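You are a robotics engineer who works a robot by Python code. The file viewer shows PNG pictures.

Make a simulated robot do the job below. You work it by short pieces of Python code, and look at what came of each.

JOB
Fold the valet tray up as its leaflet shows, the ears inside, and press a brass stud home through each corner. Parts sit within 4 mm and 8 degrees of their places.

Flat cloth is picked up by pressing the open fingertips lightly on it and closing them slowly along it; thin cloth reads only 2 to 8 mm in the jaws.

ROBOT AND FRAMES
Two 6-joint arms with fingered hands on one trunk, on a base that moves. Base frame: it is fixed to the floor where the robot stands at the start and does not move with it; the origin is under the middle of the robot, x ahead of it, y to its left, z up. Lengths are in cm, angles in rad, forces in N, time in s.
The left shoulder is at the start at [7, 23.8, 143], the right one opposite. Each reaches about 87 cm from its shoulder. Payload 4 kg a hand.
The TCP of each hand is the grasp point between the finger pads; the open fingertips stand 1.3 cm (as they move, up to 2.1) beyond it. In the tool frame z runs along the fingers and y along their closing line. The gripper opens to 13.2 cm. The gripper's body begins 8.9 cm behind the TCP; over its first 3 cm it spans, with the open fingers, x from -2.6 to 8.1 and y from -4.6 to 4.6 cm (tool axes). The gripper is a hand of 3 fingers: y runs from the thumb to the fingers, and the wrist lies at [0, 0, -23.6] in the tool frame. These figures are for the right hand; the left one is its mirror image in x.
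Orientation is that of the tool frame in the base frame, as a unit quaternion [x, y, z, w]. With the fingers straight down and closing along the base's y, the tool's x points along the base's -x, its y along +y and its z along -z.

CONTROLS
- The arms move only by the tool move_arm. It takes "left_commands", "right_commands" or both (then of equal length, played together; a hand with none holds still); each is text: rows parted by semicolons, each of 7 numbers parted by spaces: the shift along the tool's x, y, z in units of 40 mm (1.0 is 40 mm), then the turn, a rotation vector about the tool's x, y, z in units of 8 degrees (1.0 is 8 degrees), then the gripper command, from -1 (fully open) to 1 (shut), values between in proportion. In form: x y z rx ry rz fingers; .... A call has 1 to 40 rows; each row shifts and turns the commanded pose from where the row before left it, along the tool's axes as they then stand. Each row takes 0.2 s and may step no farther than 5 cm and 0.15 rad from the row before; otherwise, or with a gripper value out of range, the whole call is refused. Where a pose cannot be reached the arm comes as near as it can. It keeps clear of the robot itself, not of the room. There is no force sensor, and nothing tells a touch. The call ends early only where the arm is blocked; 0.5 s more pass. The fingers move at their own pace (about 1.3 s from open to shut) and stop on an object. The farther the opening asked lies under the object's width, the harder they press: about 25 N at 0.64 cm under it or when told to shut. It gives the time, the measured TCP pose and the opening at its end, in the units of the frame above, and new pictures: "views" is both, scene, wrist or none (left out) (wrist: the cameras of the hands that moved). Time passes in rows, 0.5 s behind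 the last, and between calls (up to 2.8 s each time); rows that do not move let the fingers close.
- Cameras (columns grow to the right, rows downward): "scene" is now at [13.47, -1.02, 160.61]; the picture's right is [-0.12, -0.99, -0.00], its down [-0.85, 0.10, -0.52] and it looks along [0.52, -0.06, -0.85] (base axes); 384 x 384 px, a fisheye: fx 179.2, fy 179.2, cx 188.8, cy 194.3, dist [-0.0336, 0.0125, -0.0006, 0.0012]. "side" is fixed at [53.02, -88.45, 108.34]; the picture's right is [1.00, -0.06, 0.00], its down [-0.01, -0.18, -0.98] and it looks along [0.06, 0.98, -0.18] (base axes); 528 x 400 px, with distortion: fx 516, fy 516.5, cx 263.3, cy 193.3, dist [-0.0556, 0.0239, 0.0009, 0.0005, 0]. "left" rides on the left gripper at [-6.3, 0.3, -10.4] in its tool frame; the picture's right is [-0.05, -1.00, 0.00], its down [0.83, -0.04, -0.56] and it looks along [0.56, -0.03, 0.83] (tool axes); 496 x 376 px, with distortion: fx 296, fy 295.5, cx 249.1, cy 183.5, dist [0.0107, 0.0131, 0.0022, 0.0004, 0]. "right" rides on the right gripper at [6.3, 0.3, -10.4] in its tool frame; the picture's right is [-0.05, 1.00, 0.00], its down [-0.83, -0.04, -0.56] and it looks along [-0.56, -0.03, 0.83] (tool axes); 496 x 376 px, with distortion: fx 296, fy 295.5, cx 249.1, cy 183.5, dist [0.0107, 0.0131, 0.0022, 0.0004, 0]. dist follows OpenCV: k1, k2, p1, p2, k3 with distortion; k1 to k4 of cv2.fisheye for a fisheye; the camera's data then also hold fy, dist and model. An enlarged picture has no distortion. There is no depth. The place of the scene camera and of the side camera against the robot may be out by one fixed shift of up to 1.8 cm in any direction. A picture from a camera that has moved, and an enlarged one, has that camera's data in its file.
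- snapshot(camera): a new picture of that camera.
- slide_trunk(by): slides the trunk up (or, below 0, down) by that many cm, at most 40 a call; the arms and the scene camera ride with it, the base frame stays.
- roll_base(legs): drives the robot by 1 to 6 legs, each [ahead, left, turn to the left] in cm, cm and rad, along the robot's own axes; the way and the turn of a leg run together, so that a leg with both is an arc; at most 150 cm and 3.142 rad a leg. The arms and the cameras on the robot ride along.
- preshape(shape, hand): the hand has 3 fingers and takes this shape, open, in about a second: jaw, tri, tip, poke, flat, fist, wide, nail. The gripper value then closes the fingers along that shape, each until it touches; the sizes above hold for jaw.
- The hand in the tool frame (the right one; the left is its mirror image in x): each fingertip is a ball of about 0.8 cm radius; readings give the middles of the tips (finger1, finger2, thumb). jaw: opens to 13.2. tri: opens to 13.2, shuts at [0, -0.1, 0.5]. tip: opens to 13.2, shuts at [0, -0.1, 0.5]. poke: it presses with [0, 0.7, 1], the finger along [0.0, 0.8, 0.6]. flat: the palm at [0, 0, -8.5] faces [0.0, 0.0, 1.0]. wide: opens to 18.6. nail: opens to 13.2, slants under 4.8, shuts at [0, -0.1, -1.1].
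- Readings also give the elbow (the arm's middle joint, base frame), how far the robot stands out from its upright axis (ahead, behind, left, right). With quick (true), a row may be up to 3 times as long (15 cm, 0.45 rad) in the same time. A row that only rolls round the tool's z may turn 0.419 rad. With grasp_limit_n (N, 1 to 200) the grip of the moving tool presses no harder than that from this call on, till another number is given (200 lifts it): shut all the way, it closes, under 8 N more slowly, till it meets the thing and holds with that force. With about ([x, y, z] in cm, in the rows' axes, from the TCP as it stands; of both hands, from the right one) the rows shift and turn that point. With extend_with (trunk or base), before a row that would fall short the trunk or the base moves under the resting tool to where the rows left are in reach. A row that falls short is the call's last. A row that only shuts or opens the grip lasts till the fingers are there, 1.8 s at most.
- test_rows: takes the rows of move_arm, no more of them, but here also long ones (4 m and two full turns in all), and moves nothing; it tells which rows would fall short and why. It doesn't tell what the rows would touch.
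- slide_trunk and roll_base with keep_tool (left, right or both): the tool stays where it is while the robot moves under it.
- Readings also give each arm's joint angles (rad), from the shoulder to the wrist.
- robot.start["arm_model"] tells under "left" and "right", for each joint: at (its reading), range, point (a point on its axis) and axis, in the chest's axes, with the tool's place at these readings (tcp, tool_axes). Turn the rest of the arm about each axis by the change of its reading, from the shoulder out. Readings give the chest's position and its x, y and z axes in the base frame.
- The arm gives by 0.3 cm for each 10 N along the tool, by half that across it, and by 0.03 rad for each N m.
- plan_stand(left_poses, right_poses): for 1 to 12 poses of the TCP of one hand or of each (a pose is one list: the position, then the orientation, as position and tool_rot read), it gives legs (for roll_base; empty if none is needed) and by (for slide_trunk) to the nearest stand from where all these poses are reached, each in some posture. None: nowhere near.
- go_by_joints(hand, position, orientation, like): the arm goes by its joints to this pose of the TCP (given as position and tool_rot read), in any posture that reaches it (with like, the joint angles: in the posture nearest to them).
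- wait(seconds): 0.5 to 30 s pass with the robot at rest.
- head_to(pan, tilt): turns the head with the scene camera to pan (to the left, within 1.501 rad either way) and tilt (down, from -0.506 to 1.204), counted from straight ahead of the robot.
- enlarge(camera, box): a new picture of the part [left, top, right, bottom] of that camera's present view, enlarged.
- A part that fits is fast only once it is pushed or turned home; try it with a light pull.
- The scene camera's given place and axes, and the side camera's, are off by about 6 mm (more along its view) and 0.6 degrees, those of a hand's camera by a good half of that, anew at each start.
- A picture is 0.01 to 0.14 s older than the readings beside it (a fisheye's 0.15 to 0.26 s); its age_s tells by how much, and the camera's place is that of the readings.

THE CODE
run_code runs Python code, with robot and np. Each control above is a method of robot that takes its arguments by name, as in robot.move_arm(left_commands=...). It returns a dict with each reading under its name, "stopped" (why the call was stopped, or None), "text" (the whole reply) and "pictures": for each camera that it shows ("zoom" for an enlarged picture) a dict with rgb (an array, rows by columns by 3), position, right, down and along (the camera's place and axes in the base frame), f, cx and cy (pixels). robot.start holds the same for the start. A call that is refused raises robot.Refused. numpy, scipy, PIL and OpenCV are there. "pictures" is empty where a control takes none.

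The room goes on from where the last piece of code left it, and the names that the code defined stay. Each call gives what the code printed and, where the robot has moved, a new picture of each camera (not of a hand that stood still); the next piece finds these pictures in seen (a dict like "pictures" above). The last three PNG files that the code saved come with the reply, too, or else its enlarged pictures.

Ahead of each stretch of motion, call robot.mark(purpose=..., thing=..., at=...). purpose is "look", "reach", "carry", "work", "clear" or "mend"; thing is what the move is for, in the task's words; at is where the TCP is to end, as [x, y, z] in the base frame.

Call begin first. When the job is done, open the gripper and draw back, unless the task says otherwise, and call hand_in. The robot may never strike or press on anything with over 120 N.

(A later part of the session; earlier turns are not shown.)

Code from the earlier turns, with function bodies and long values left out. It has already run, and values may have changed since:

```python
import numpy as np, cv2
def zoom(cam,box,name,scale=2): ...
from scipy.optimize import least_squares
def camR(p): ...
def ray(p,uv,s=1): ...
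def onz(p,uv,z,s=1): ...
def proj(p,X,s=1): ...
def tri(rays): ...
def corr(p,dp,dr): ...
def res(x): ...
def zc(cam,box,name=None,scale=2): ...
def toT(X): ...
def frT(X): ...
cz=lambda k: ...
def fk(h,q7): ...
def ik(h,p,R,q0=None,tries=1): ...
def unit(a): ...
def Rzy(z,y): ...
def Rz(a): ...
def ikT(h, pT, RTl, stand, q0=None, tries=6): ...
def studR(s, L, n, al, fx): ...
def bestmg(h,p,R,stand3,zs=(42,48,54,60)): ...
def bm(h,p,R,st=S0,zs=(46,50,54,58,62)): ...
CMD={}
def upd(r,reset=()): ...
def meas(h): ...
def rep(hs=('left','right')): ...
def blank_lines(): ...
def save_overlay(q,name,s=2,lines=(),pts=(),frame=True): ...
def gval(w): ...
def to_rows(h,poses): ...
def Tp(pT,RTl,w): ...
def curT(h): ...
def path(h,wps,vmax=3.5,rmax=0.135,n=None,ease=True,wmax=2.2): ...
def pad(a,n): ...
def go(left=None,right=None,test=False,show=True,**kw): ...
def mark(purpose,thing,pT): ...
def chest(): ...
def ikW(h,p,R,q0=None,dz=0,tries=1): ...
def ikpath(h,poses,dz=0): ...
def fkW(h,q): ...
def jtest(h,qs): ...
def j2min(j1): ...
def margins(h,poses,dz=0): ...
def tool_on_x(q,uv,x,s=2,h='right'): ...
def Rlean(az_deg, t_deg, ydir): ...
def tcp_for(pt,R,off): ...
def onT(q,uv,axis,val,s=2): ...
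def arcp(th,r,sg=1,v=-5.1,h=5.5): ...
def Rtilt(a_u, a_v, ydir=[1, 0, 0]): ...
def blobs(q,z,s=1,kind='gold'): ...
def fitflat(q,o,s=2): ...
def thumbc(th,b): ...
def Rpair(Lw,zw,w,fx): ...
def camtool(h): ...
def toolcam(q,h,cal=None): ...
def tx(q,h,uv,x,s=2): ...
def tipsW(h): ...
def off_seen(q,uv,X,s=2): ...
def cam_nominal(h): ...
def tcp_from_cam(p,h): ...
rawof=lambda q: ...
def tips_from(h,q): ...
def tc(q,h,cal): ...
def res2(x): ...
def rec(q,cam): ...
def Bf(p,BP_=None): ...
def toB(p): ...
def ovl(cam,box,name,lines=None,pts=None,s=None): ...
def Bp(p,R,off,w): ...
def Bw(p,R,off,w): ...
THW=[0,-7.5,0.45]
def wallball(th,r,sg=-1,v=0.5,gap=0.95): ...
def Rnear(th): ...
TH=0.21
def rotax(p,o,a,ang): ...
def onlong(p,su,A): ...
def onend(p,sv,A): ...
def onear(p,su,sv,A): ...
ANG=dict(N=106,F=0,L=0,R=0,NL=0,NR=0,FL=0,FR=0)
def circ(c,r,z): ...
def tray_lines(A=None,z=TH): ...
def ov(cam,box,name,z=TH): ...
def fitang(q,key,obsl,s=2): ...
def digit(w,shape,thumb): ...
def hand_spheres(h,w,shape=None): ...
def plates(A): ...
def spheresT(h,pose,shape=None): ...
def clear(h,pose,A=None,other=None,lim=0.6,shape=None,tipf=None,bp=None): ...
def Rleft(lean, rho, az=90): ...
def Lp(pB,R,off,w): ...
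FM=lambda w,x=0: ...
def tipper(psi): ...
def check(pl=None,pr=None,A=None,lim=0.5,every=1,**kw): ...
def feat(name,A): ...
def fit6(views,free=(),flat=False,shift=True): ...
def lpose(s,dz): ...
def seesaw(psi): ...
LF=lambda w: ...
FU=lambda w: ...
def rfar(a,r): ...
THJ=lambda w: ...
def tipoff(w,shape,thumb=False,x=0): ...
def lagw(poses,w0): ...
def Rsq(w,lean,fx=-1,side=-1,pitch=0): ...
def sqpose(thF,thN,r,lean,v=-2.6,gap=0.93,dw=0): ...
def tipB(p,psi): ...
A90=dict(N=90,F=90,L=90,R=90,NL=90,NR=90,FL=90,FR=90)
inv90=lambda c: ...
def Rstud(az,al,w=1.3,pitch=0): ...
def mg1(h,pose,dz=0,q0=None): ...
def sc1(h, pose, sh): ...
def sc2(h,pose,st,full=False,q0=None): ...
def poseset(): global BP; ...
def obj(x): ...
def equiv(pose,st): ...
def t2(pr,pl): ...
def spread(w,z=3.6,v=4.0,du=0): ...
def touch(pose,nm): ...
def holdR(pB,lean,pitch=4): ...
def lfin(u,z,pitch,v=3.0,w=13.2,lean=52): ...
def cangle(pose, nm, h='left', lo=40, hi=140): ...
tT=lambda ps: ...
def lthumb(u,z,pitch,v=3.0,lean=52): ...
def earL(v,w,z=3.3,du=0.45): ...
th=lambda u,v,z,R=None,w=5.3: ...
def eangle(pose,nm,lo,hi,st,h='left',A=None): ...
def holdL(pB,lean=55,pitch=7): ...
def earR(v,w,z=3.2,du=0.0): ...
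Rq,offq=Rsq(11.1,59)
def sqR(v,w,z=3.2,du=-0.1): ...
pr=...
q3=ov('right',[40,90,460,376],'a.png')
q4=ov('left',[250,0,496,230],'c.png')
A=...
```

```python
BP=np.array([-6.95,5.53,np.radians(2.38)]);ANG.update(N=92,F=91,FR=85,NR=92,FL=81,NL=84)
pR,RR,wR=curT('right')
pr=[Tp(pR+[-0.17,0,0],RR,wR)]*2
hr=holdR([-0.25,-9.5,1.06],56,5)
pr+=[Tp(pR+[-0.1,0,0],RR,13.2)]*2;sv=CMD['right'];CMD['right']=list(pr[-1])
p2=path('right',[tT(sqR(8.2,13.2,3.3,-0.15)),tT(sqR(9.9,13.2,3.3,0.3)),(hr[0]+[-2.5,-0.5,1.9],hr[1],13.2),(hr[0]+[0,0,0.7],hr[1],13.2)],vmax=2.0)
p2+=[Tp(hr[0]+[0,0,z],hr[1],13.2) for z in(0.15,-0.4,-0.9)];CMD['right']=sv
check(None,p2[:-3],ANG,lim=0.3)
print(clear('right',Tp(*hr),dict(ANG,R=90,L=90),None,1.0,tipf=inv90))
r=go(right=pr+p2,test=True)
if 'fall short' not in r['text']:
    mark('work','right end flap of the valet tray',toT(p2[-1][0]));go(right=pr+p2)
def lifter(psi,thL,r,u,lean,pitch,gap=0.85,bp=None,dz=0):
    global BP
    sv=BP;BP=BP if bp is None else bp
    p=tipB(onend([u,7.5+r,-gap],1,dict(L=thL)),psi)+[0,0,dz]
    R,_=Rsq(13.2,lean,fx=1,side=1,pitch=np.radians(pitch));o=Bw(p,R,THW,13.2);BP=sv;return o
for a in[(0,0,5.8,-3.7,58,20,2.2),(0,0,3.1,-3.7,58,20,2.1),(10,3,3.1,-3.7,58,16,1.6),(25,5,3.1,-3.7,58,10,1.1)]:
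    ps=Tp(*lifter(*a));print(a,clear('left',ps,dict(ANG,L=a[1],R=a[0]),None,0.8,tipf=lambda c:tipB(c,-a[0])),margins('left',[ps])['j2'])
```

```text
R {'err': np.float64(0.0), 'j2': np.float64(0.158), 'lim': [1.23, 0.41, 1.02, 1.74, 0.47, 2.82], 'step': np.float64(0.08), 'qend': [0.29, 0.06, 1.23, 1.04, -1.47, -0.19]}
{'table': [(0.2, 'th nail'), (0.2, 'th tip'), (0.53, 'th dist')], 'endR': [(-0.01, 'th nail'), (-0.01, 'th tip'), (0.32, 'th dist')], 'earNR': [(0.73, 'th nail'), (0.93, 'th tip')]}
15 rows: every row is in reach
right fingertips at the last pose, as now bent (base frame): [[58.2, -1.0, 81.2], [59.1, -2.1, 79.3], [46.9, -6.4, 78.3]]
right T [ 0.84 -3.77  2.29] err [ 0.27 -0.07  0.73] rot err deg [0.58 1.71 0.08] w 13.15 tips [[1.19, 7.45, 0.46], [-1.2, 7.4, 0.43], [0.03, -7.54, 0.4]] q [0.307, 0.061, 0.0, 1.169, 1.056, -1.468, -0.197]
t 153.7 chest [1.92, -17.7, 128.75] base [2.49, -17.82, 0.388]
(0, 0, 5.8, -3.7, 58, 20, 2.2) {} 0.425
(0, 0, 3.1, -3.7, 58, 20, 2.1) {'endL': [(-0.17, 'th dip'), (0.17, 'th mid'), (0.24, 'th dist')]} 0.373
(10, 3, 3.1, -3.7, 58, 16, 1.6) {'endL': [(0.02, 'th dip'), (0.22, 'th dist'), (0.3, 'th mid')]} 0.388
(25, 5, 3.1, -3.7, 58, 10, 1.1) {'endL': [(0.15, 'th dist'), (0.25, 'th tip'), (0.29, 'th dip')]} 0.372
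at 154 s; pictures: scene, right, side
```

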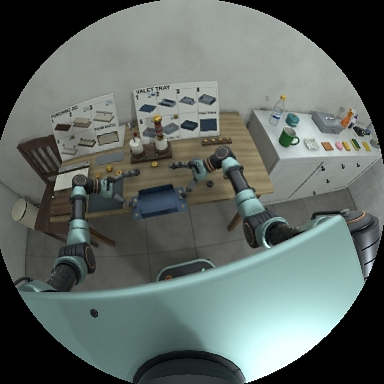

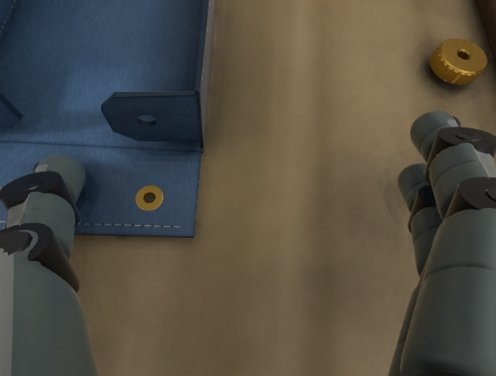

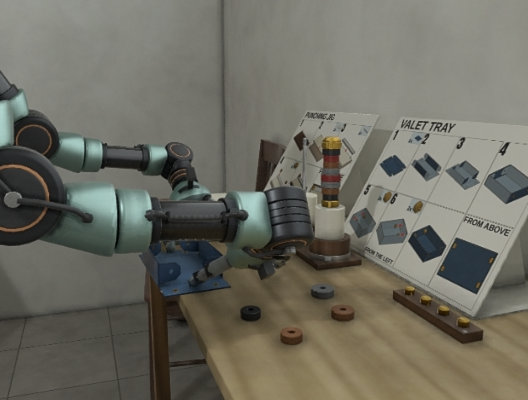

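```python
pL,RL,wL=curT('left')
w1=(pL+[-0.2,0.5,2.0],RL,13.2);w2=lifter(0,0,5.7,-3.2,59,14,-1.2);w3=lifter(0,0,5.7,-3.8,62,20,2.0);w4=lifter(0,0,3.3,-3.8,62,20,2.25)
pl=path('left',[w1,w2,w3,w4],vmax=1.7)
check(pl[1:],None,ANG,lim=0.3)
p2=[Tp(*lifter(*a)) for a in[(2,1,3.25,-3.8,62,19,2.0),(6,3,3.25,-3.8,62,17,1.8),(11,4,3.25,-3.8,62,15,1.55),(16,5,3.25,-3.8,62,13,1.3),(20,5,3.25,-3.8,62,12,1.15)]]
print(margins('left',p2))
r=go(left=pl+p2,test=True)
if 'fall short' not in r['text']:
    mark('work','end walls of the valet tray',toT(p2[-1][0]));go(left=pl+p2)
PSI=20
def ovs(cam,box,name,z=TH,s=None,extra=()):
    return ovl(cam,box,name,[tipB(l,PSI) for l in tray_lines(dict(ANG,R=PSI),z)]+list(extra),[],s)
ANG.update(L=5);q1=ovs('side',[115,190,275,311],'a.png');q2=ovs('scene',[120,175,200,235],'b.png')
```

```text
7 left {'endL': (0.22, 'th dip')}
L {'err': np.float64(0.0), 'j2': np.float64(0.362), 'lim': [1.37, 0.58, 1.04, 1.45, 0.45, 2.32], 'step': np.float64(0.13), 'qend': [0.22, 0.23, 1.11, 1.38, -1.46, -0.67]}
{'err': np.float64(0.0), 'j2': np.float64(0.385), 'lim': [1.37, 0.64, 1.11, 1.49, 0.44, 2.38], 'step': np.float64(0.09), 'qend': [0.22, 0.25, 1.35, 1.34, -1.57, -0.31]}
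14 rows: every row is in reach
left fingertips at the last pose, as now bent (base frame): [[49.5, 14.0, 88.5], [49.8, 15.3, 86.5], [35.8, 10.5, 83.4]]
left T [-3.94 15.78  7.63] err [ 0.08 -0.07 -0.12] rot err deg [-0.07 -0.2   0.38] w 13.04 tips [[-1.27, 7.39, 0.66], [1.16, 7.32, 0.59], [0.08, -7.42, 0.46]] q [0.199, 0.253, 0.0, 1.379, 1.353, -1.559, -0.298]
t 157.0 chest [2.09, -17.64, 128.74] base [2.49, -17.82, 0.388]
at 157 s; pictures: scene, left, side, a.png, b.png
```

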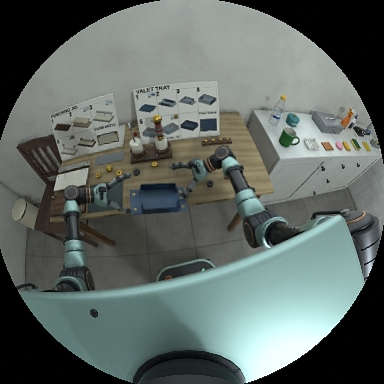

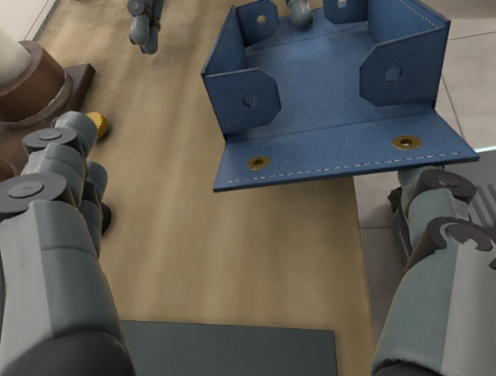

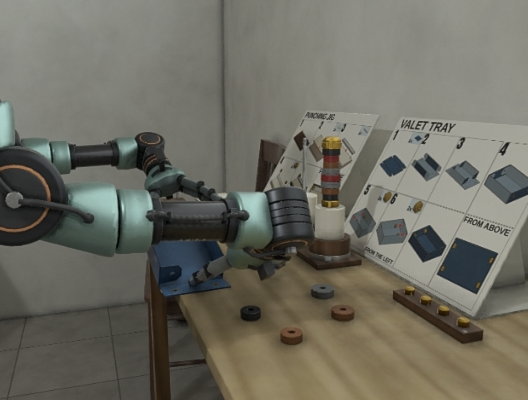

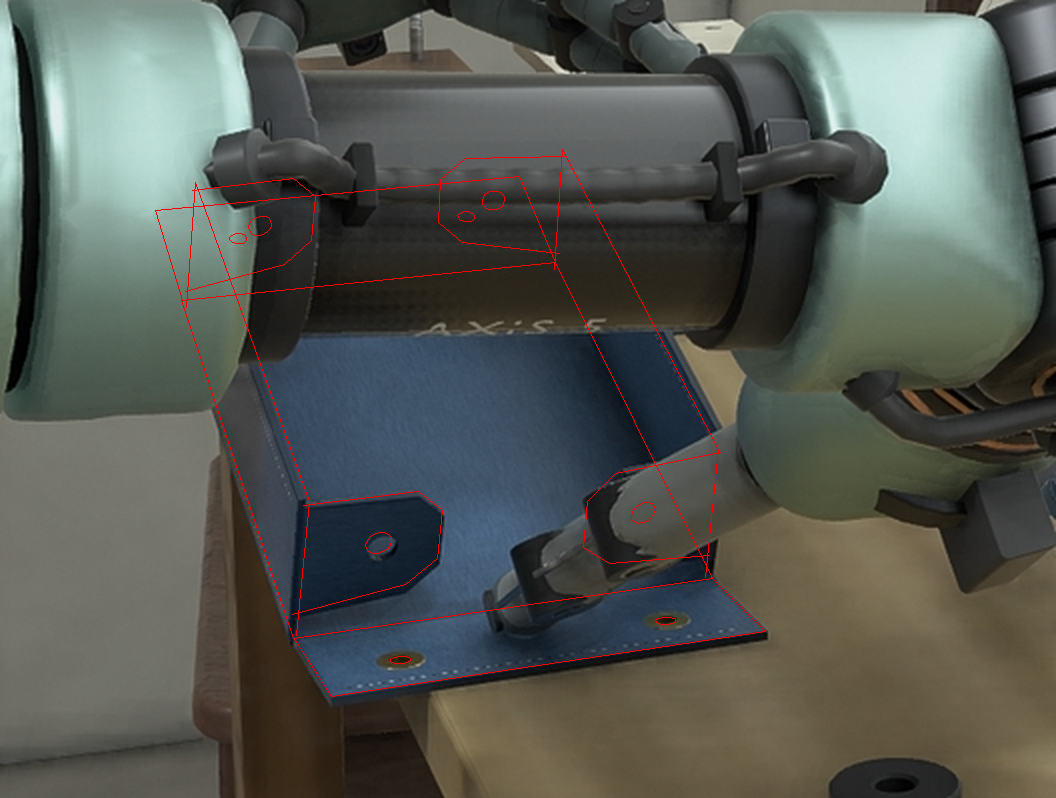

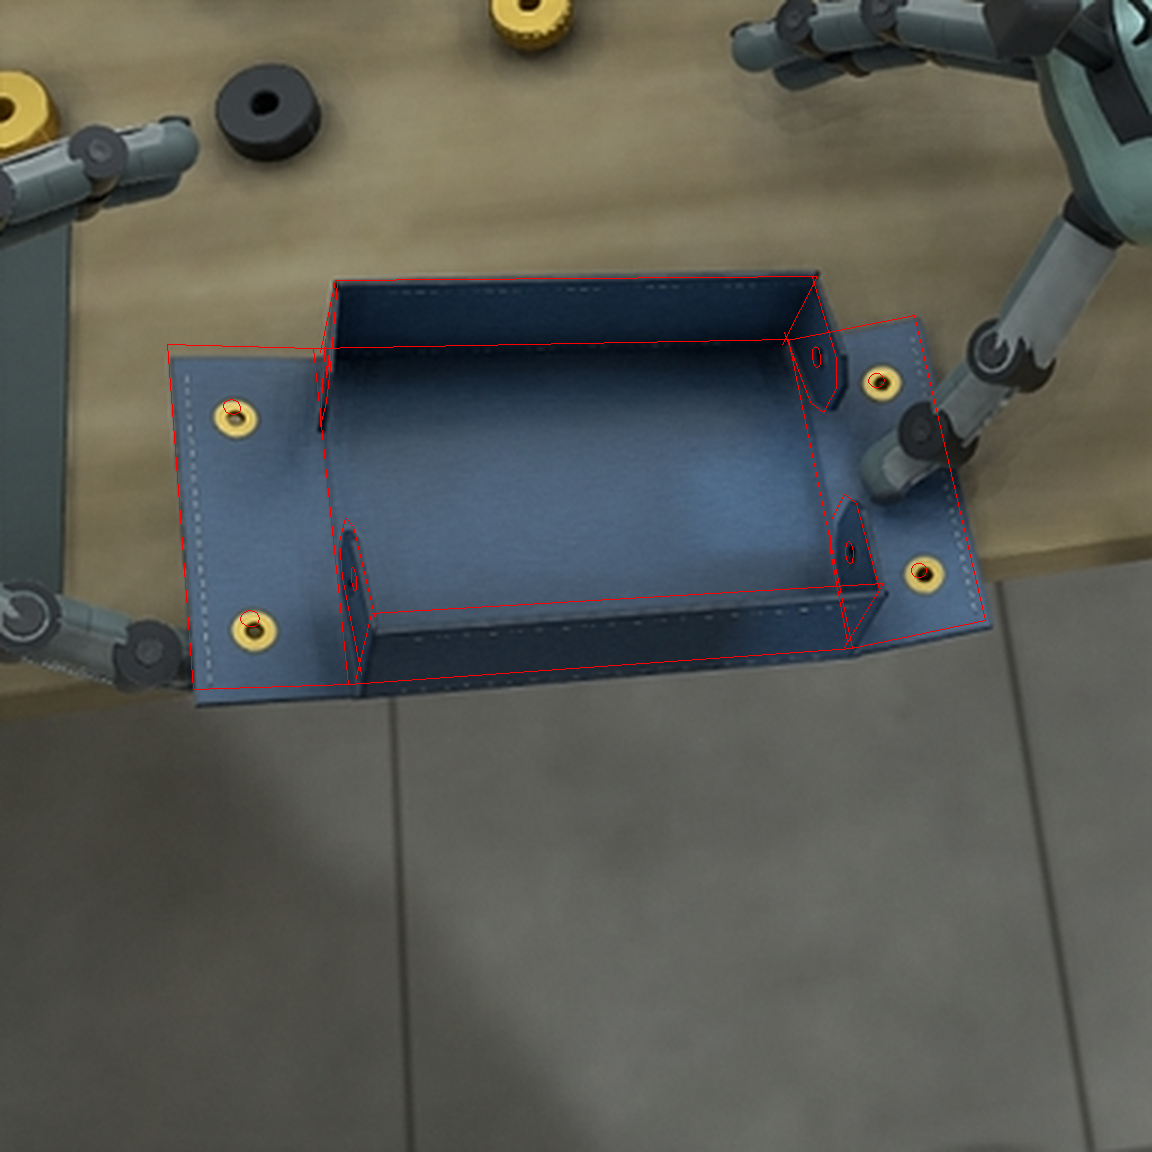

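```python
def bp_from_hinge(hu,hv,yaw):
    a=np.radians(yaw);c=np.array([hu,hv])+7.5*np.array([-np.sin(a),np.cos(a)]);return np.array([c[0],c[1],a])
h0=Bf([0,-7.5,0])[:2];y0=np.degrees(BP[2]);h1=np.array([-2.9,-2.7]);y1=-3.8;BPs=BP.copy()
pl=[];pr=[]
for s in(.06,.2,.37,.54,.7,.84,.95,1):
    bp=bp_from_hinge(*(h0+(h1-h0)*s),y0+(y1-y0)*s);psi=20+22*s
    pl.append(Tp(*lifter(psi,5+2*s,3.25,-3.8+0.6*s,62,12-4*s,1.15-0.25*s,bp)))
    BP=bp;h=holdR([-0.25,-9.5,1.06],56,5);pr.append(Tp(h[0]+[0,0,-0.85],h[1],13.2));BP=BPs
print(margins('left',pl),margins('right',pr))
r=go(left=pl,right=pr,test=True)
if 'fall short' not in r['text']:
    mark('carry','valet tray',toT(pr[-1][0]));go(left=pl,right=pr)
    BP=bp;PSI=42;ANG.update(L=7)
q1=ovs('side',[130,190,290,311],'a.png');q2=ovs('scene',[130,165,210,225],'b.png')
```

```text
{'err': np.float64(0.0), 'j2': np.float64(0.314), 'lim': [1.38, 0.5, 1.13, 1.53, 0.28, 2.71], 'step': np.float64(0.05), 'qend': [0.51, 0.1, 1.16, 1.19, -1.72, -0.2]} {'err': np.float64(0.0), 'j2': np.float64(0.21), 'lim': [1.45, 0.46, 1.05, 1.79, 0.57, 2.77], 'step': np.float64(0.02), 'qend': [0.35, 0.09, 1.09, 1.08, -1.36, -0.2]}
8 rows: every row is in reach
left fingertips at the last pose, as now bent (base frame): [[57.0, 10.7, 94.0], [57.2, 11.9, 91.9], [42.7, 8.6, 89.9]]
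right fingertips at the last pose, as now bent (base frame): [[63.4, -1.7, 81.5], [64.0, -2.9, 79.5], [49.6, -6.5, 78.3]]
left T [ 2.19 11.27 13.59] err [ 0.06  0.11 -0.12] rot err deg [-0.24 -0.09  0.3 ] w 13.22 tips [[-1.27, 7.39, 0.66], [1.16, 7.32, 0.59], [0.01, -7.51, 0.44]] q [0.494, 0.108, 0.0, 1.18, 1.199, -1.721, -0.201]
right T [ 4.13 -5.15  2.21] err [0.05 0.06 0.6 ] rot err deg [0.78 2.06 0.2 ] w 13.12 tips [[1.19, 7.45, 0.46], [-1.2, 7.4, 0.43], [-0.03, -7.32, 0.47]] q [0.356, 0.089, 0.0, 1.096, 1.087, -1.389, -0.164]
t 159.8 chest [2.07, -17.65, 128.74] base [2.5, -17.82, 0.388]
at 160 s; pictures: scene, right, left, side, a.png, b.png
```

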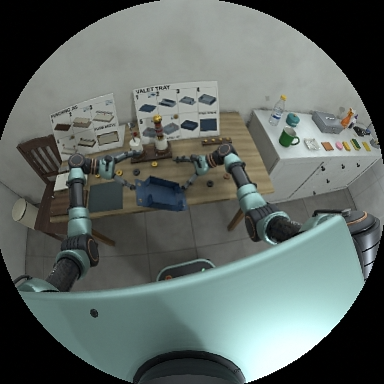

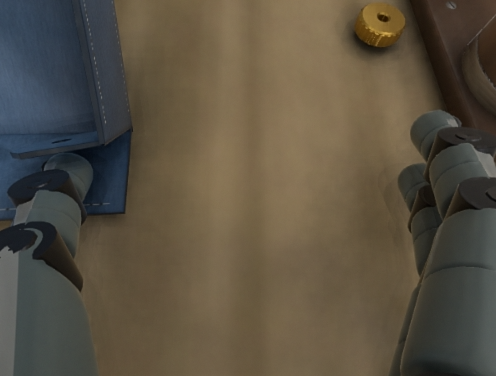

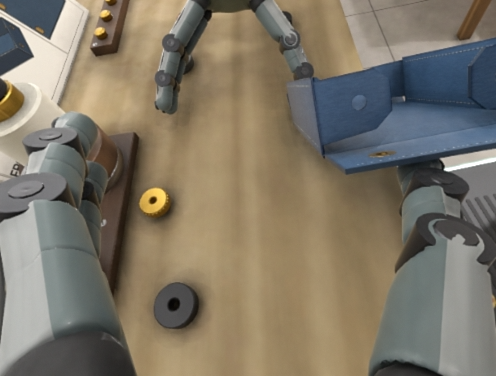

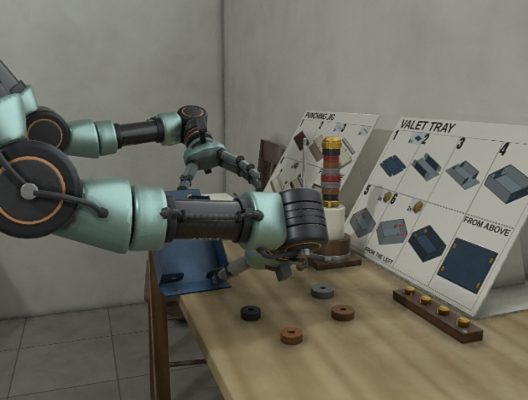

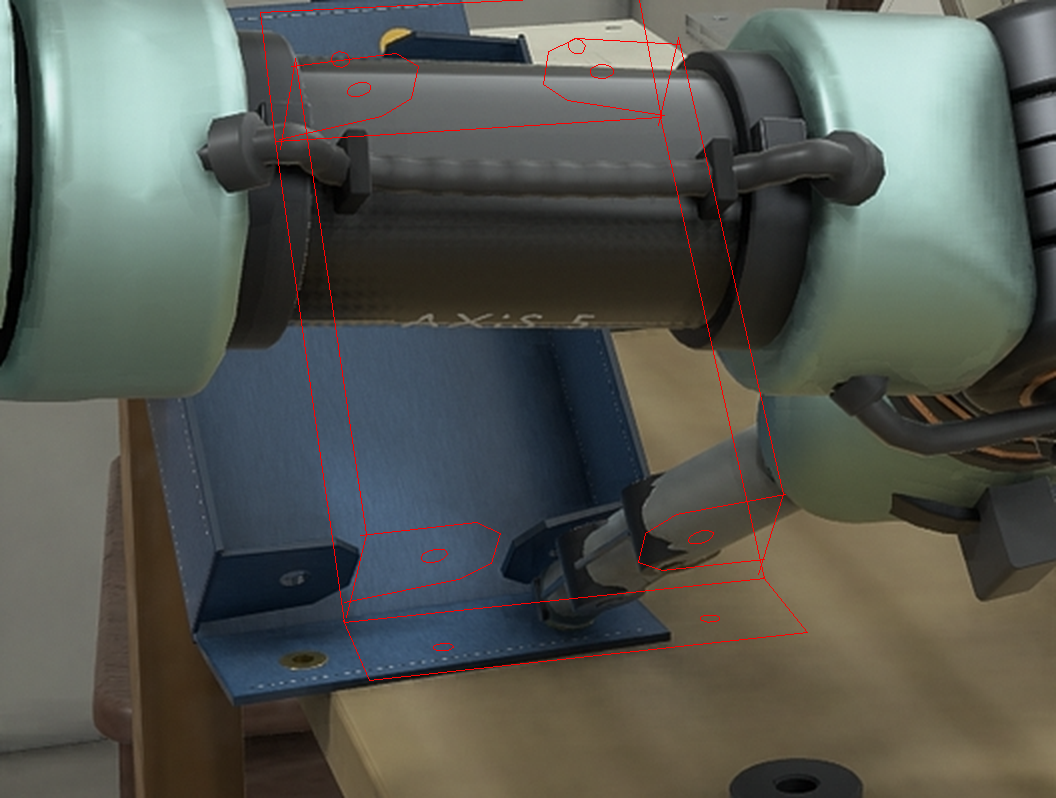

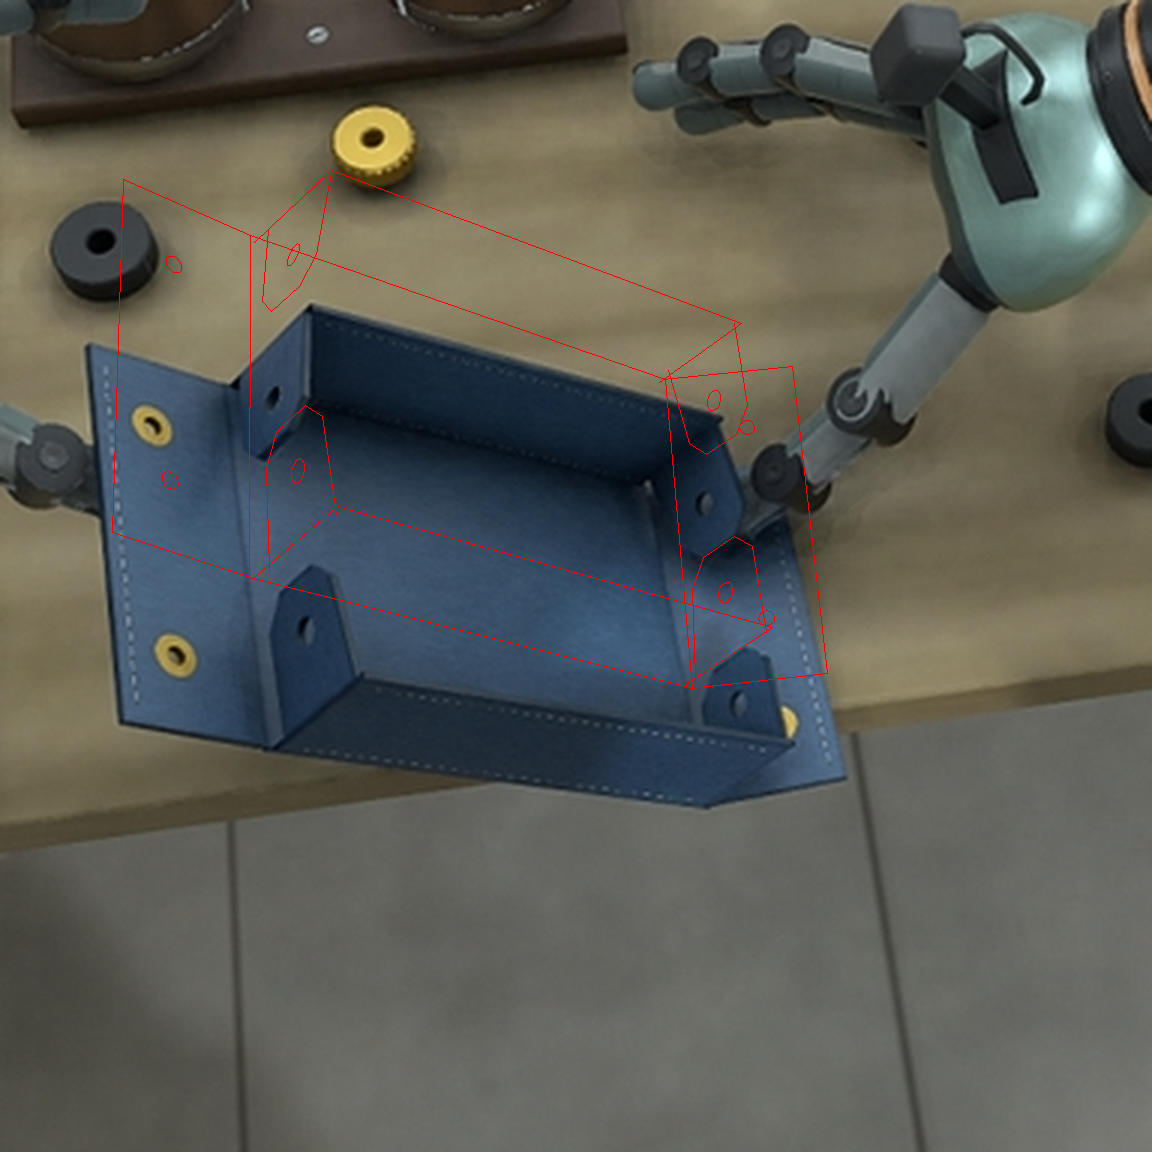

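```python
def fitS(views,free=(),fixpsi=False,quiet=False):
    def un(x):
        A=dict(ANG);A.update(dict(zip(free,x[4:4+len(free)])));psi=PSI if fixpsi else x[3];A['R']=psi;return A,psi
    def f(x):
        A,psi=un(x);r=[];N=x[4+len(free):].reshape(-1,3)
        for i,(q,s,o,sg) in enumerate(views):
            for nm,uv in o.items(): r+=list((proj(q,frT(Bf(tipB(feat(nm,A),psi),x[:3])+N[i]),s)-uv)/2)
            r+=list(N[i]/sg)
        return np.array(r+[(x[3]-PSI)/100])
    r=least_squares(f,np.r_[BP,PSI,[ANG[k] for k in free],np.zeros(3*len(views))]);A,psi=un(r.x)
    if not quiet: print('hinge',np.round(Bf([0,-7.5,0],r.x[:3])[:2],2),'yaw',round(np.degrees(r.x[2]),2),'psi',round(psi,1),{k:round(float(A[k]),1) for k in free},'shifts',r.x[4+len(free):],'max px',round(2*np.abs(r.fun).max(),1))
    return r.x[:3].copy(),psi,A
BP=BPs.copy()
bp,psi,A=fitS([(q1,2,dict(gNR=(303,660),eNR=(234,695),eFR=(669,631),hNR=(291,579),lNR=(221,551)),.05),
 (q2,3,dict(gFL=(152,426),gNL=(176,656),eFL=(89,345),eNL=(121,722),eNR=(846,777),hFR=(704,504),hNR=(738,703),lFL=(313,309),lNL=(363,676),lNR=(793,741),lFR=(721,421)),.2)],('L','N','F','FR','NR'))
BP=bp;PSI=psi;ANG.update({k:float(A[k]) for k in('L','N','F','FR','NR')})
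print(toB(toT(tipsW('right'))),tipB(toB(toT(tipsW('left'))),-PSI))
q1=ovs('side',[150,250,250,326],'a.png');q3=ovs('right',[0,60,200,260],'b.png');q4=ovs('left',[270,30,496,230],'c.png')
```

```text
hinge [-6.59 -1.99] yaw 2.38 psi 43.5 {'L': 2.9, 'N': 90.4, 'F': 88.3, 'FR': 82.4, 'NR': 87.2} shifts [ 0.    0.    0.01 -0.08 -0.06 -0.16] max px 5.0
[[ 17.94 -10.51   3.82]
 [ 18.05 -11.86   1.85]
 [  3.38 -10.29   1.07]] [[16.14 11.18  4.22]
 [16.68 10.57  1.93]
 [ 2.04 10.35 -0.71]]
at 160 s; pictures: a.png, b.png, c.png
```

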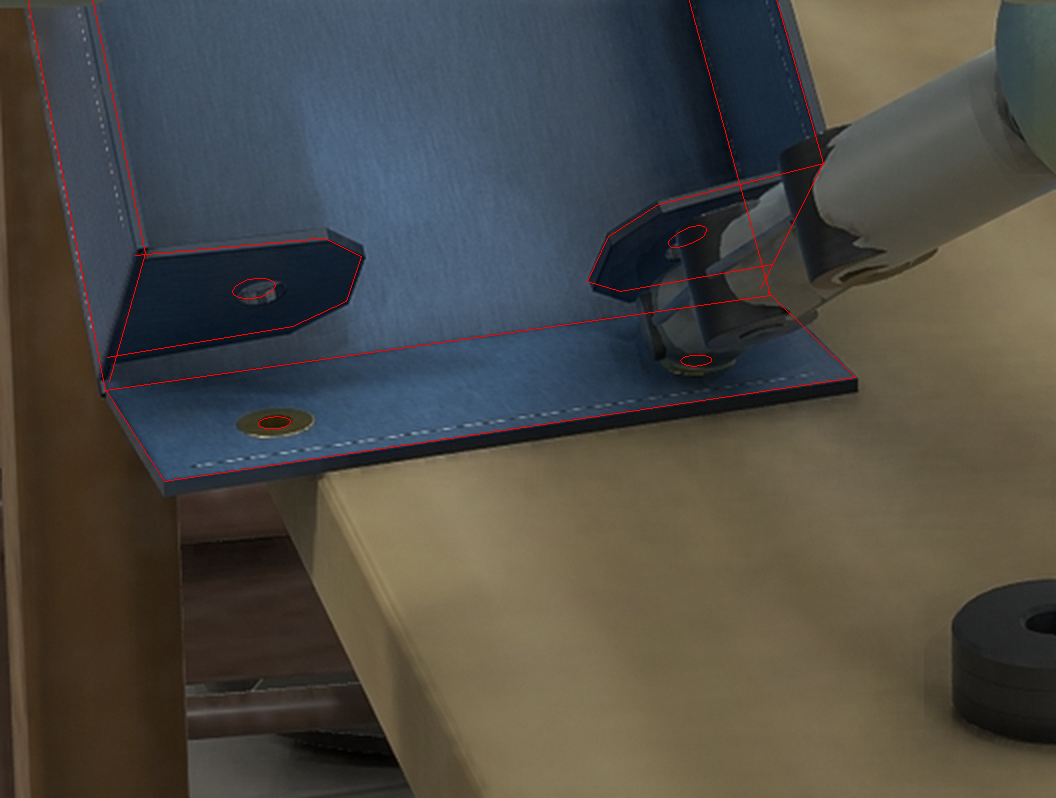

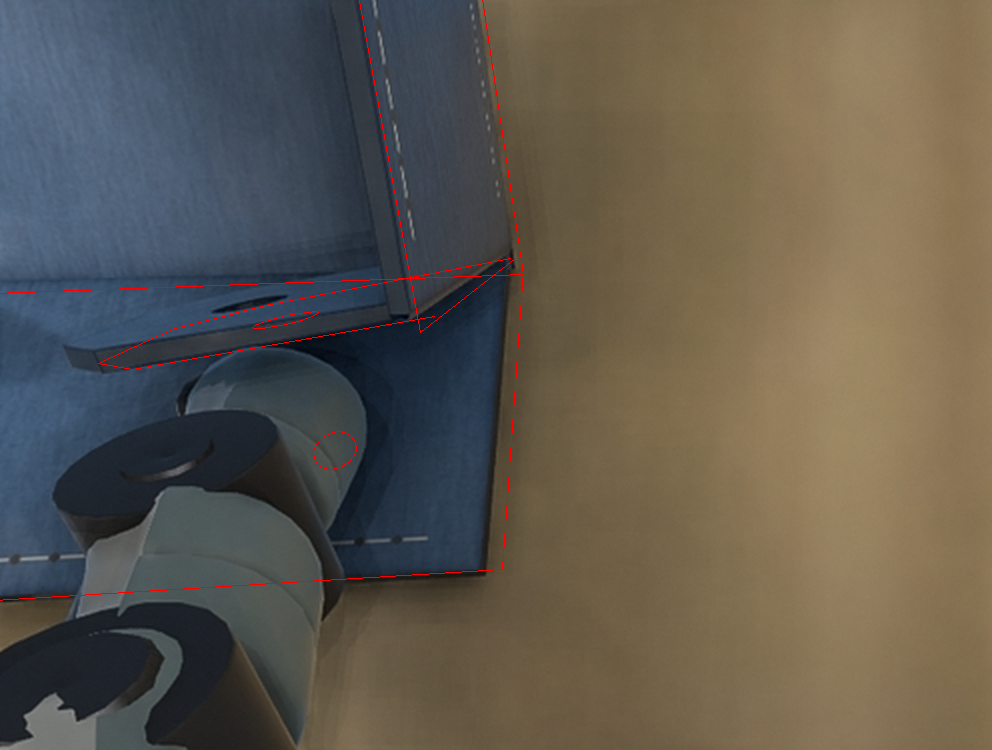

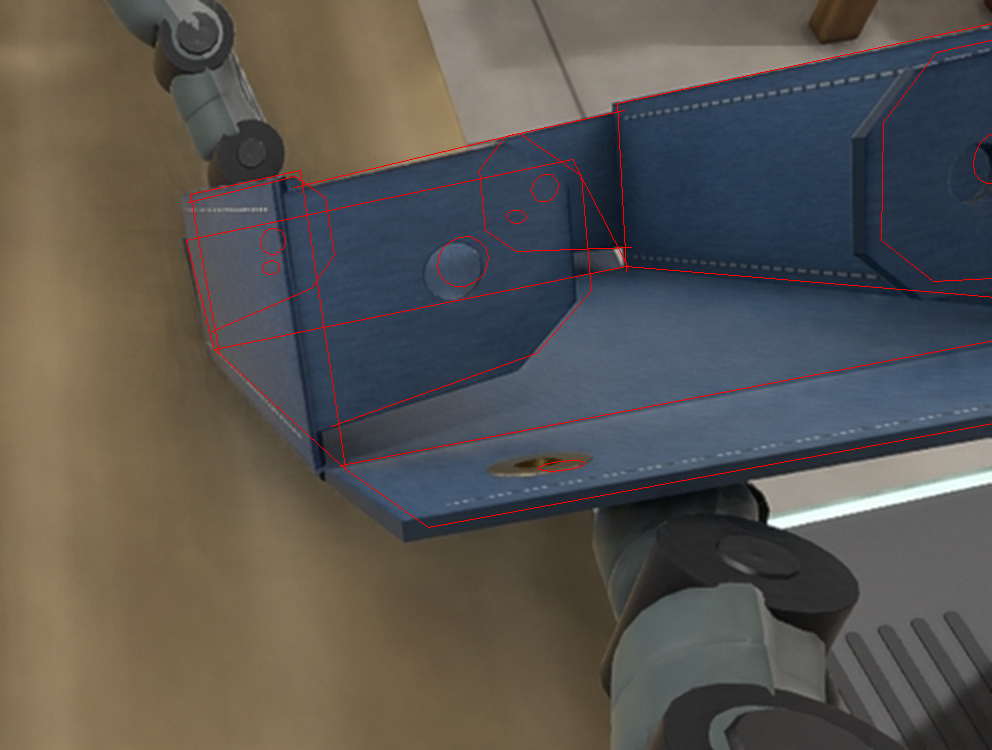

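```python
def hR(u,v,ot,lean,pitch): 
    h=holdR([u,v,1.06],lean,pitch);return (h[0]+[0,0,-ot],h[1],13.2)
pr=path('right',[hR(2.2,-10.1,0.5,58,6),hR(-0.2,-9.65,0.45,64,5),hR(-0.75,-9.55,0.45,68,2)],vmax=1.0,rmax=0.06)
e=hR(-0.75,-9.55,0.45,68,2);pr+=[Tp(e[0]+[d,0,0],e[1],13.2) for d in(0,0.3,0.6,0.85)]
for p in pr[::3]: print({k:v[0] for k,v in clear('right',p,dict(ANG,R=PSI),None,0.4,tipf=lambda c:tipB(c,-PSI)).items() if k not in('endR',)})
print(margins('right',pr));r=go(right=pr,test=True)
if 'fall short' not in r['text']:
    mark('mend','right end flap of the valet tray',toT(pr[-1][0]));go(right=pr)
q1=ovs('side',[150,250,250,326],'a.png');print(toB(toT(tipsW('right'))))
```

```text
{'table': (-0.58, 'th nail')}
{'table': (-0.27, 'th tip')}
{'table': (-0.24, 'th tip')}
{'table': (-0.24, 'th tip')}
{'err': np.float64(0.0), 'j2': np.float64(0.251), 'lim': [1.5, 0.48, 0.82, 1.57, 0.54, 2.6], 'step': np.float64(0.05), 'qend': [0.41, 0.1, 0.86, 1.3, -1.47, -0.4]}
12 rows: every row is in reach
right fingertips at the last pose, as now bent (base frame): [[59.9, -1.0, 81.4], [60.5, -1.7, 79.2], [46.6, -6.7, 78.7]]
right T [ 1.18 -3.82  1.86] err [0.14 0.12 0.26] rot err deg [ 0.48  1.07 -0.31] w 13.12 tips [[1.19, 7.45, 0.46], [-1.2, 7.4, 0.43], [-0.04, -7.81, 0.31]] q [0.389, 0.098, 0.0, 0.892, 1.302, -1.473, -0.368]
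t 162.7 chest [2.18, -17.63, 128.73] base [2.48, -17.82, 0.388]
[[15.   -8.62  3.48]
 [15.18 -9.52  1.27]
 [-0.08 -9.57  0.99]]
at 163 s; pictures: scene, right, side, a.png
```

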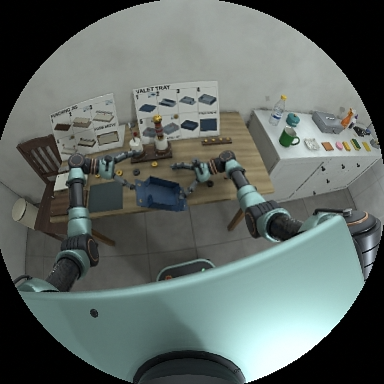

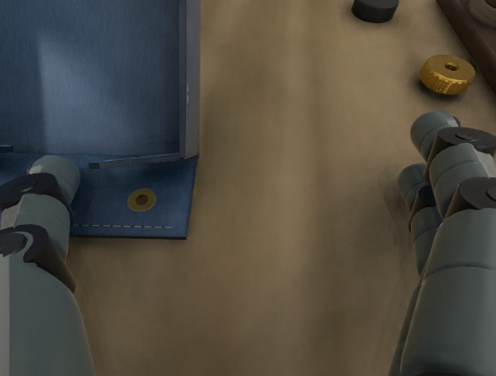

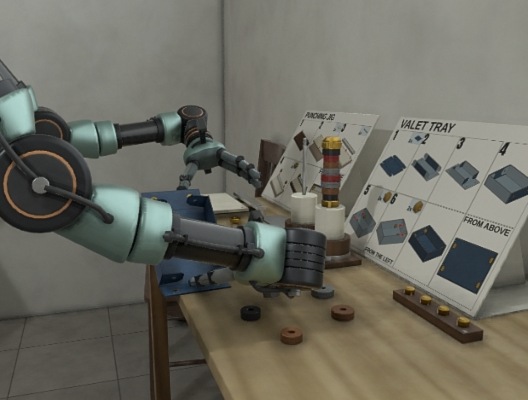

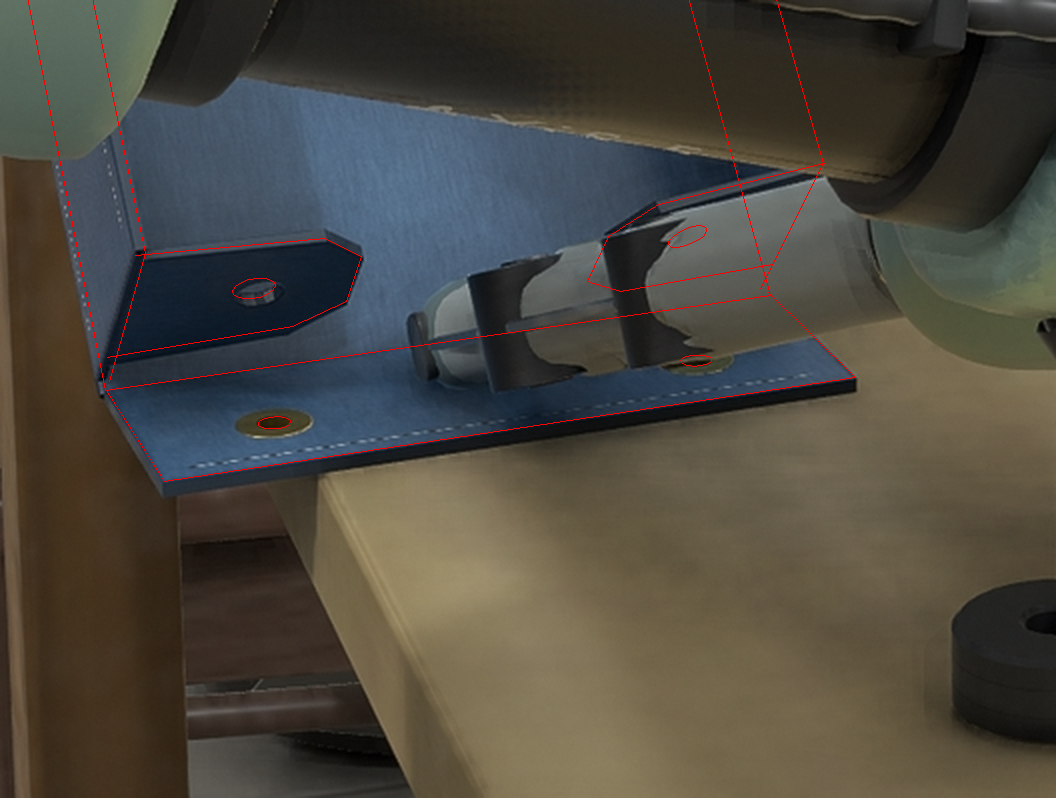

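```python
def lifter(psi,thL,r,u,lean,pitch,gap=0.82,dyaw=-6,dz=0):
    p=tipB(onend([u,7.5+r,-gap],1,dict(L=thL)),psi)+[0,0,dz]
    R,_=Rsq(13.2,lean,fx=1,side=1,pitch=np.radians(pitch));return Bw(p,Rz(np.radians(dyaw))@R,THW,13.2)
pr=path('right',[hR(-0.3,-9.5,0.95,64,5.5)],n=3)
seq=[(47,4,2.95,2.0,62,7),(54,5,3.1,1.9,63,5),(62,5,3.2,1.8,64,3),(70,6,3.3,1.7,65,1),(78,6,3.4,1.6,66,0),(84,7,3.45,1.5,67,-1),(88,8,3.45,1.5,68,-2),(89.5,12,3.45,1.5,68,-2)]
pl=[CMD['left']]*2+[Tp(*lifter(*a)) for a in seq]
for a,p in zip(seq,pl[2:]):
    A_=dict(ANG,R=a[0],L=a[1]);f=lambda c:tipB(c,-a[0])
    print(a[0],{k:v[0] for k,v in clear('left',p,A_,pr[-1],0.6,tipf=f).items()},{k:v[0] for k,v in clear('right',pr[-1],A_,None,0.6,tipf=f).items() if k not in('endR','table')})
print(margins('left',pl));r=go(left=pl,right=pr,test=True)
if 'fall short' not in r['text']:
    mark('work','end walls of the valet tray',toT(pl[-1][0]));go(left=pl,right=pr)
    PSI=89.5;ANG.update(L=12)
q1=ovs('side',[110,160,300,304],'a.png');q2=ovs('scene',[140,155,220,225],'b.png')
```

```text
47 {'endL': (-0.04, 'th tip')} {}
54 {'endL': (-0.04, 'th tip')} {}
62 {'endL': (-0.04, 'th tip')} {}
70 {'endL': (-0.05, 'th tip')} {}
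78 {'endL': (-0.05, 'th tip')} {}
84 {'endL': (-0.05, 'th tip')} {}
88 {'endL': (-0.05, 'th tip')} {}
89.5 {'endL': (-0.05, 'th tip')} {}
{'err': np.float64(0.0), 'j2': np.float64(0.062), 'lim': [1.66, 0.24, 1.13, 1.67, 0.24, 2.8], 'step': np.float64(0.07), 'qend': [0.56, -0.16, 1.18, 1.07, -1.73, 0.08]}
10 rows: every row is in reach
left fingertips at the last pose, as now bent (base frame): [[61.3, -1.4, 98.3], [61.2, -0.5, 96.1], [46.8, -3.9, 96.6]]
right fingertips at the last pose, as now bent (base frame): [[59.3, -1.0, 81.7], [60.0, -1.8, 79.6], [45.8, -7.1, 78.2]]
left T [ 2.37 -1.83 19.07] err [-0.01  0.03 -0.07] rot err deg [-0.14 -0.27 -0.01] w 13.21 tips [[-1.27, 7.39, 0.66], [1.16, 7.32, 0.59], [0.02, -7.5, 0.43]] q [0.545, -0.155, 0.0, 1.203, 1.073, -1.735, 0.082]
right T [ 0.9  -3.94  2.21] err [ 0.33 -0.11  0.65] rot err deg [0.44 2.06 0.08] w 13.12 tips [[1.19, 7.45, 0.46], [-1.2, 7.4, 0.43], [-0.06, -7.53, 0.41]] q [0.337, 0.091, 0.0, 1.033, 1.229, -1.463, -0.319]
t 165.1 chest [2.27, -17.74, 128.73] base [2.49, -17.82, 0.388]
at 165 s; pictures: scene, right, left, side, a.png, b.png
```

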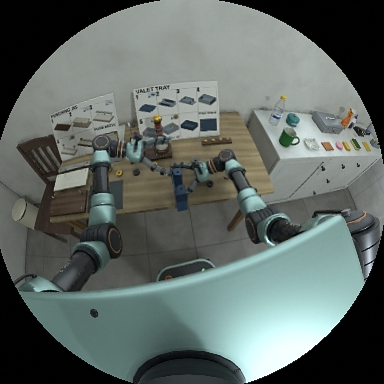

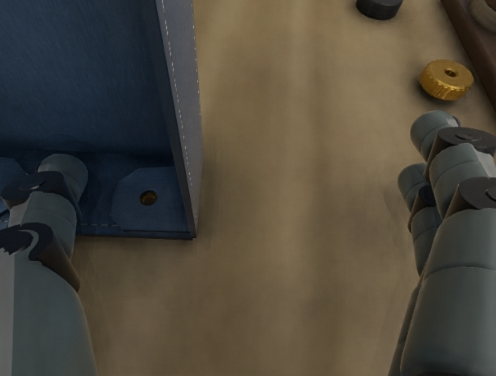

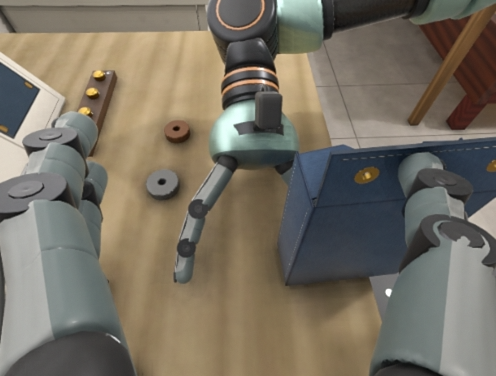

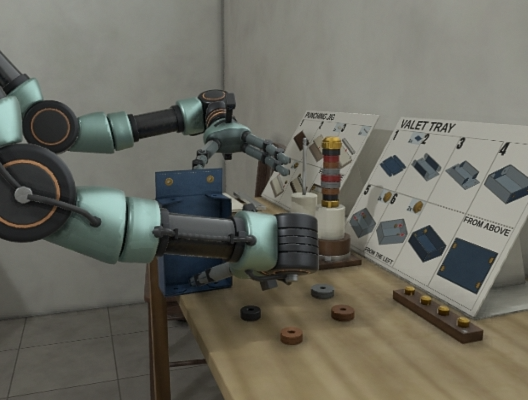

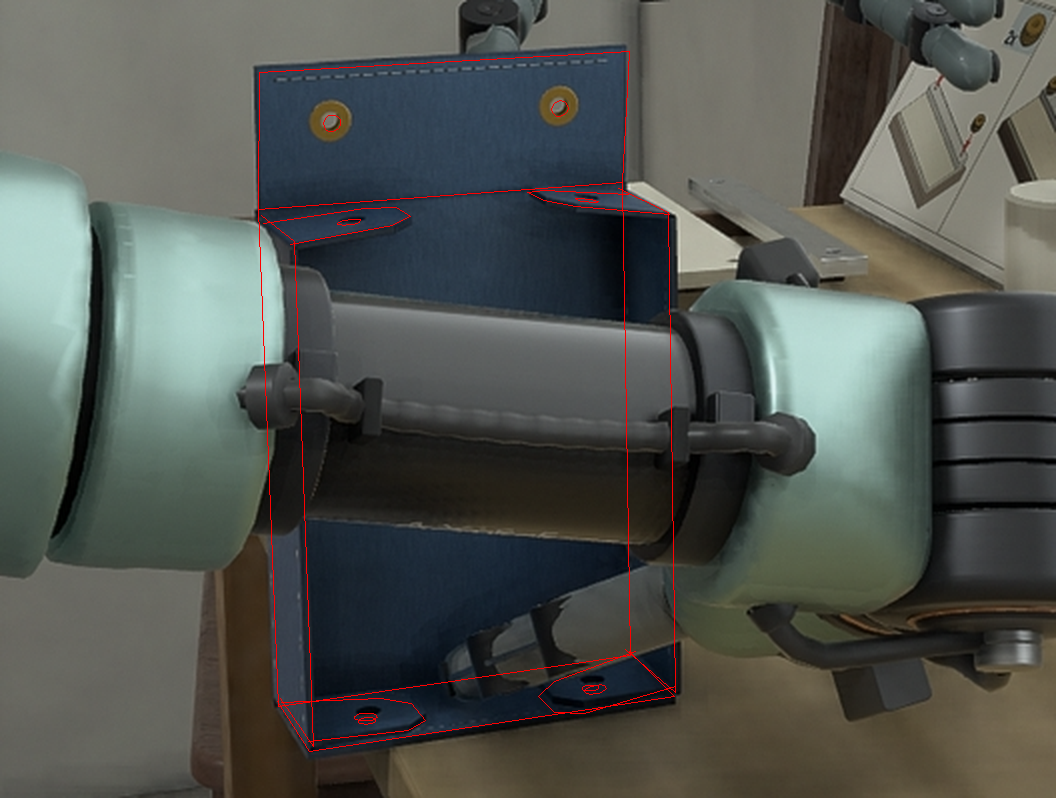

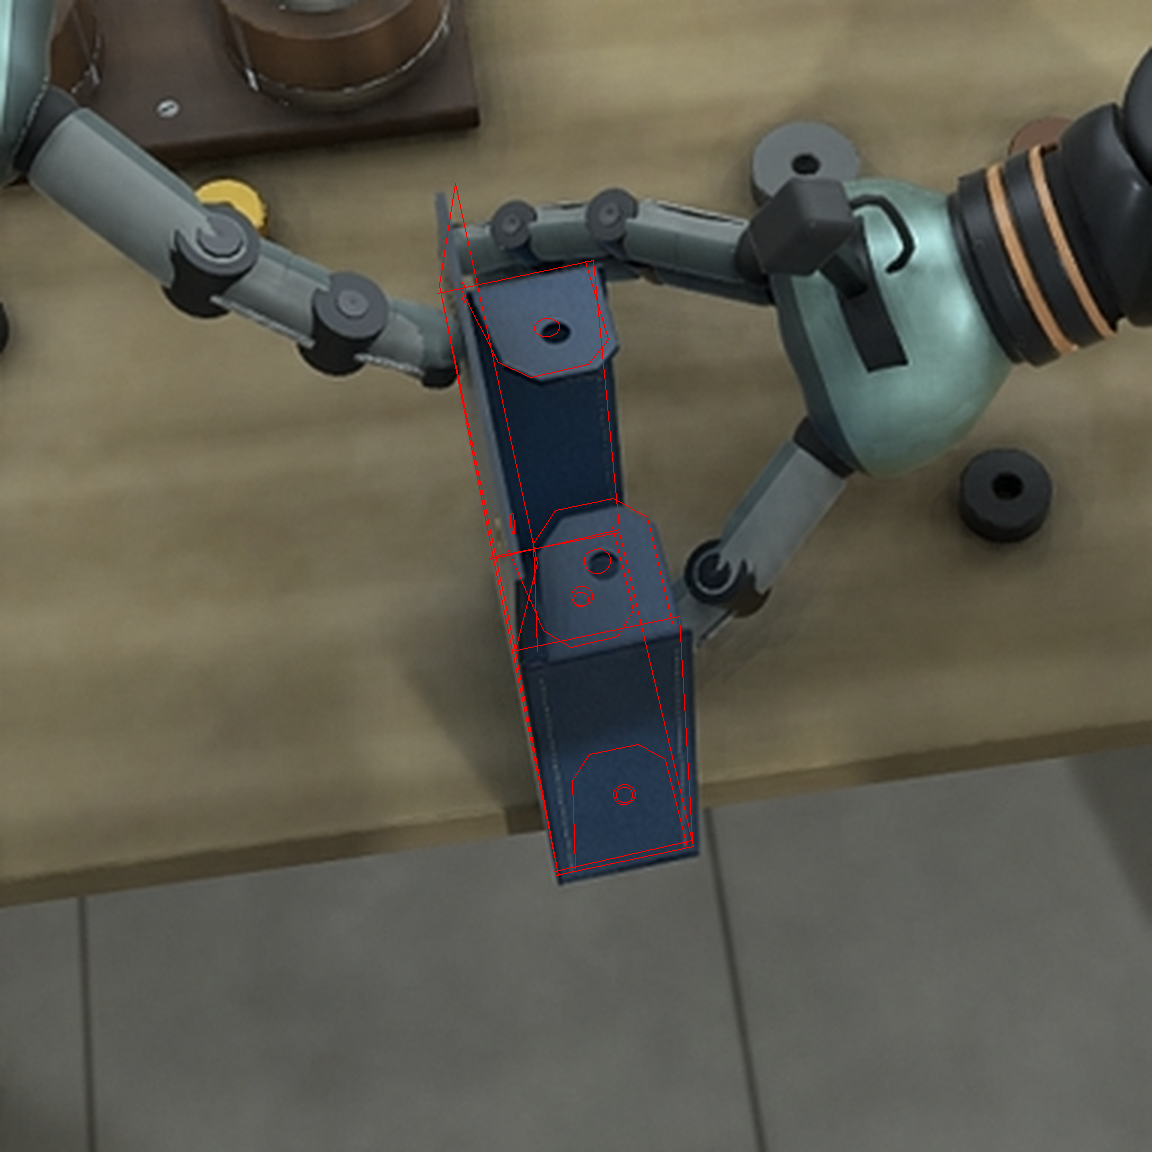

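```python
seq=[(90,22,3.25,1.5,69,-2),(90,36,3.0,1.5,70,-2),(90,50,2.7,1.5,71,-2),(90,64,2.45,1.5,72,-2),(90,77,2.25,1.5,73,-2),(90,86,2.1,1.5,73,-2)]
pl=[Tp(*lifter(*a)) for a in seq]+[Tp(*lifter(90,90,2.05,1.5,73,-2,dz=d)) for d in(-0.05,-0.25)]
print(margins('left',pl),clear('left',pl[-2],A90,CMD['right'],0.6,tipf=inv90));r=go(left=pl,test=True)
if 'fall short' not in r['text']:
    mark('work','end walls of the valet tray',toT(pl[-1][0]));go(left=pl)
    PSI=90;ANG.update(L=90,FL=90,NL=90,FR=90,NR=90)
```

```text
{'err': np.float64(0.0), 'j2': np.float64(0.042), 'lim': [1.7, 0.22, 0.99, 1.74, 0.29, 2.93], 'step': np.float64(0.03), 'qend': [0.56, -0.18, 1.02, 1.13, -1.64, -0.05]} {'base': [(0.24, 'th dip'), (0.6, 'th dist')], 'endL': [(-0.08, 'th tip'), (0.08, 'th dist'), (0.11, 'th nail')], 'earFL': [(0.23, 'th tip'), (0.31, 'th dist')]}
8 rows: every row is in reach
left fingertips at the last pose, as now bent (base frame): [[62.1, -3.5, 95.5], [62.1, -2.8, 93.2], [47.5, -6.2, 93.7]]
left T [ 2.47 -4.06 16.32] err [-0.02  0.13  0.09] rot err deg [-0.12  0.37  0.23] w 13.15 tips [[-1.27, 7.39, 0.66], [1.16, 7.32, 0.59], [0.02, -7.5, 0.43]] q [0.546, -0.178, 0.0, 1.044, 1.126, -1.646, -0.033]
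t 167.0 chest [2.12, -17.71, 128.83] base [2.49, -17.83, 0.388]
at 167 s; pictures: scene, left, side
```

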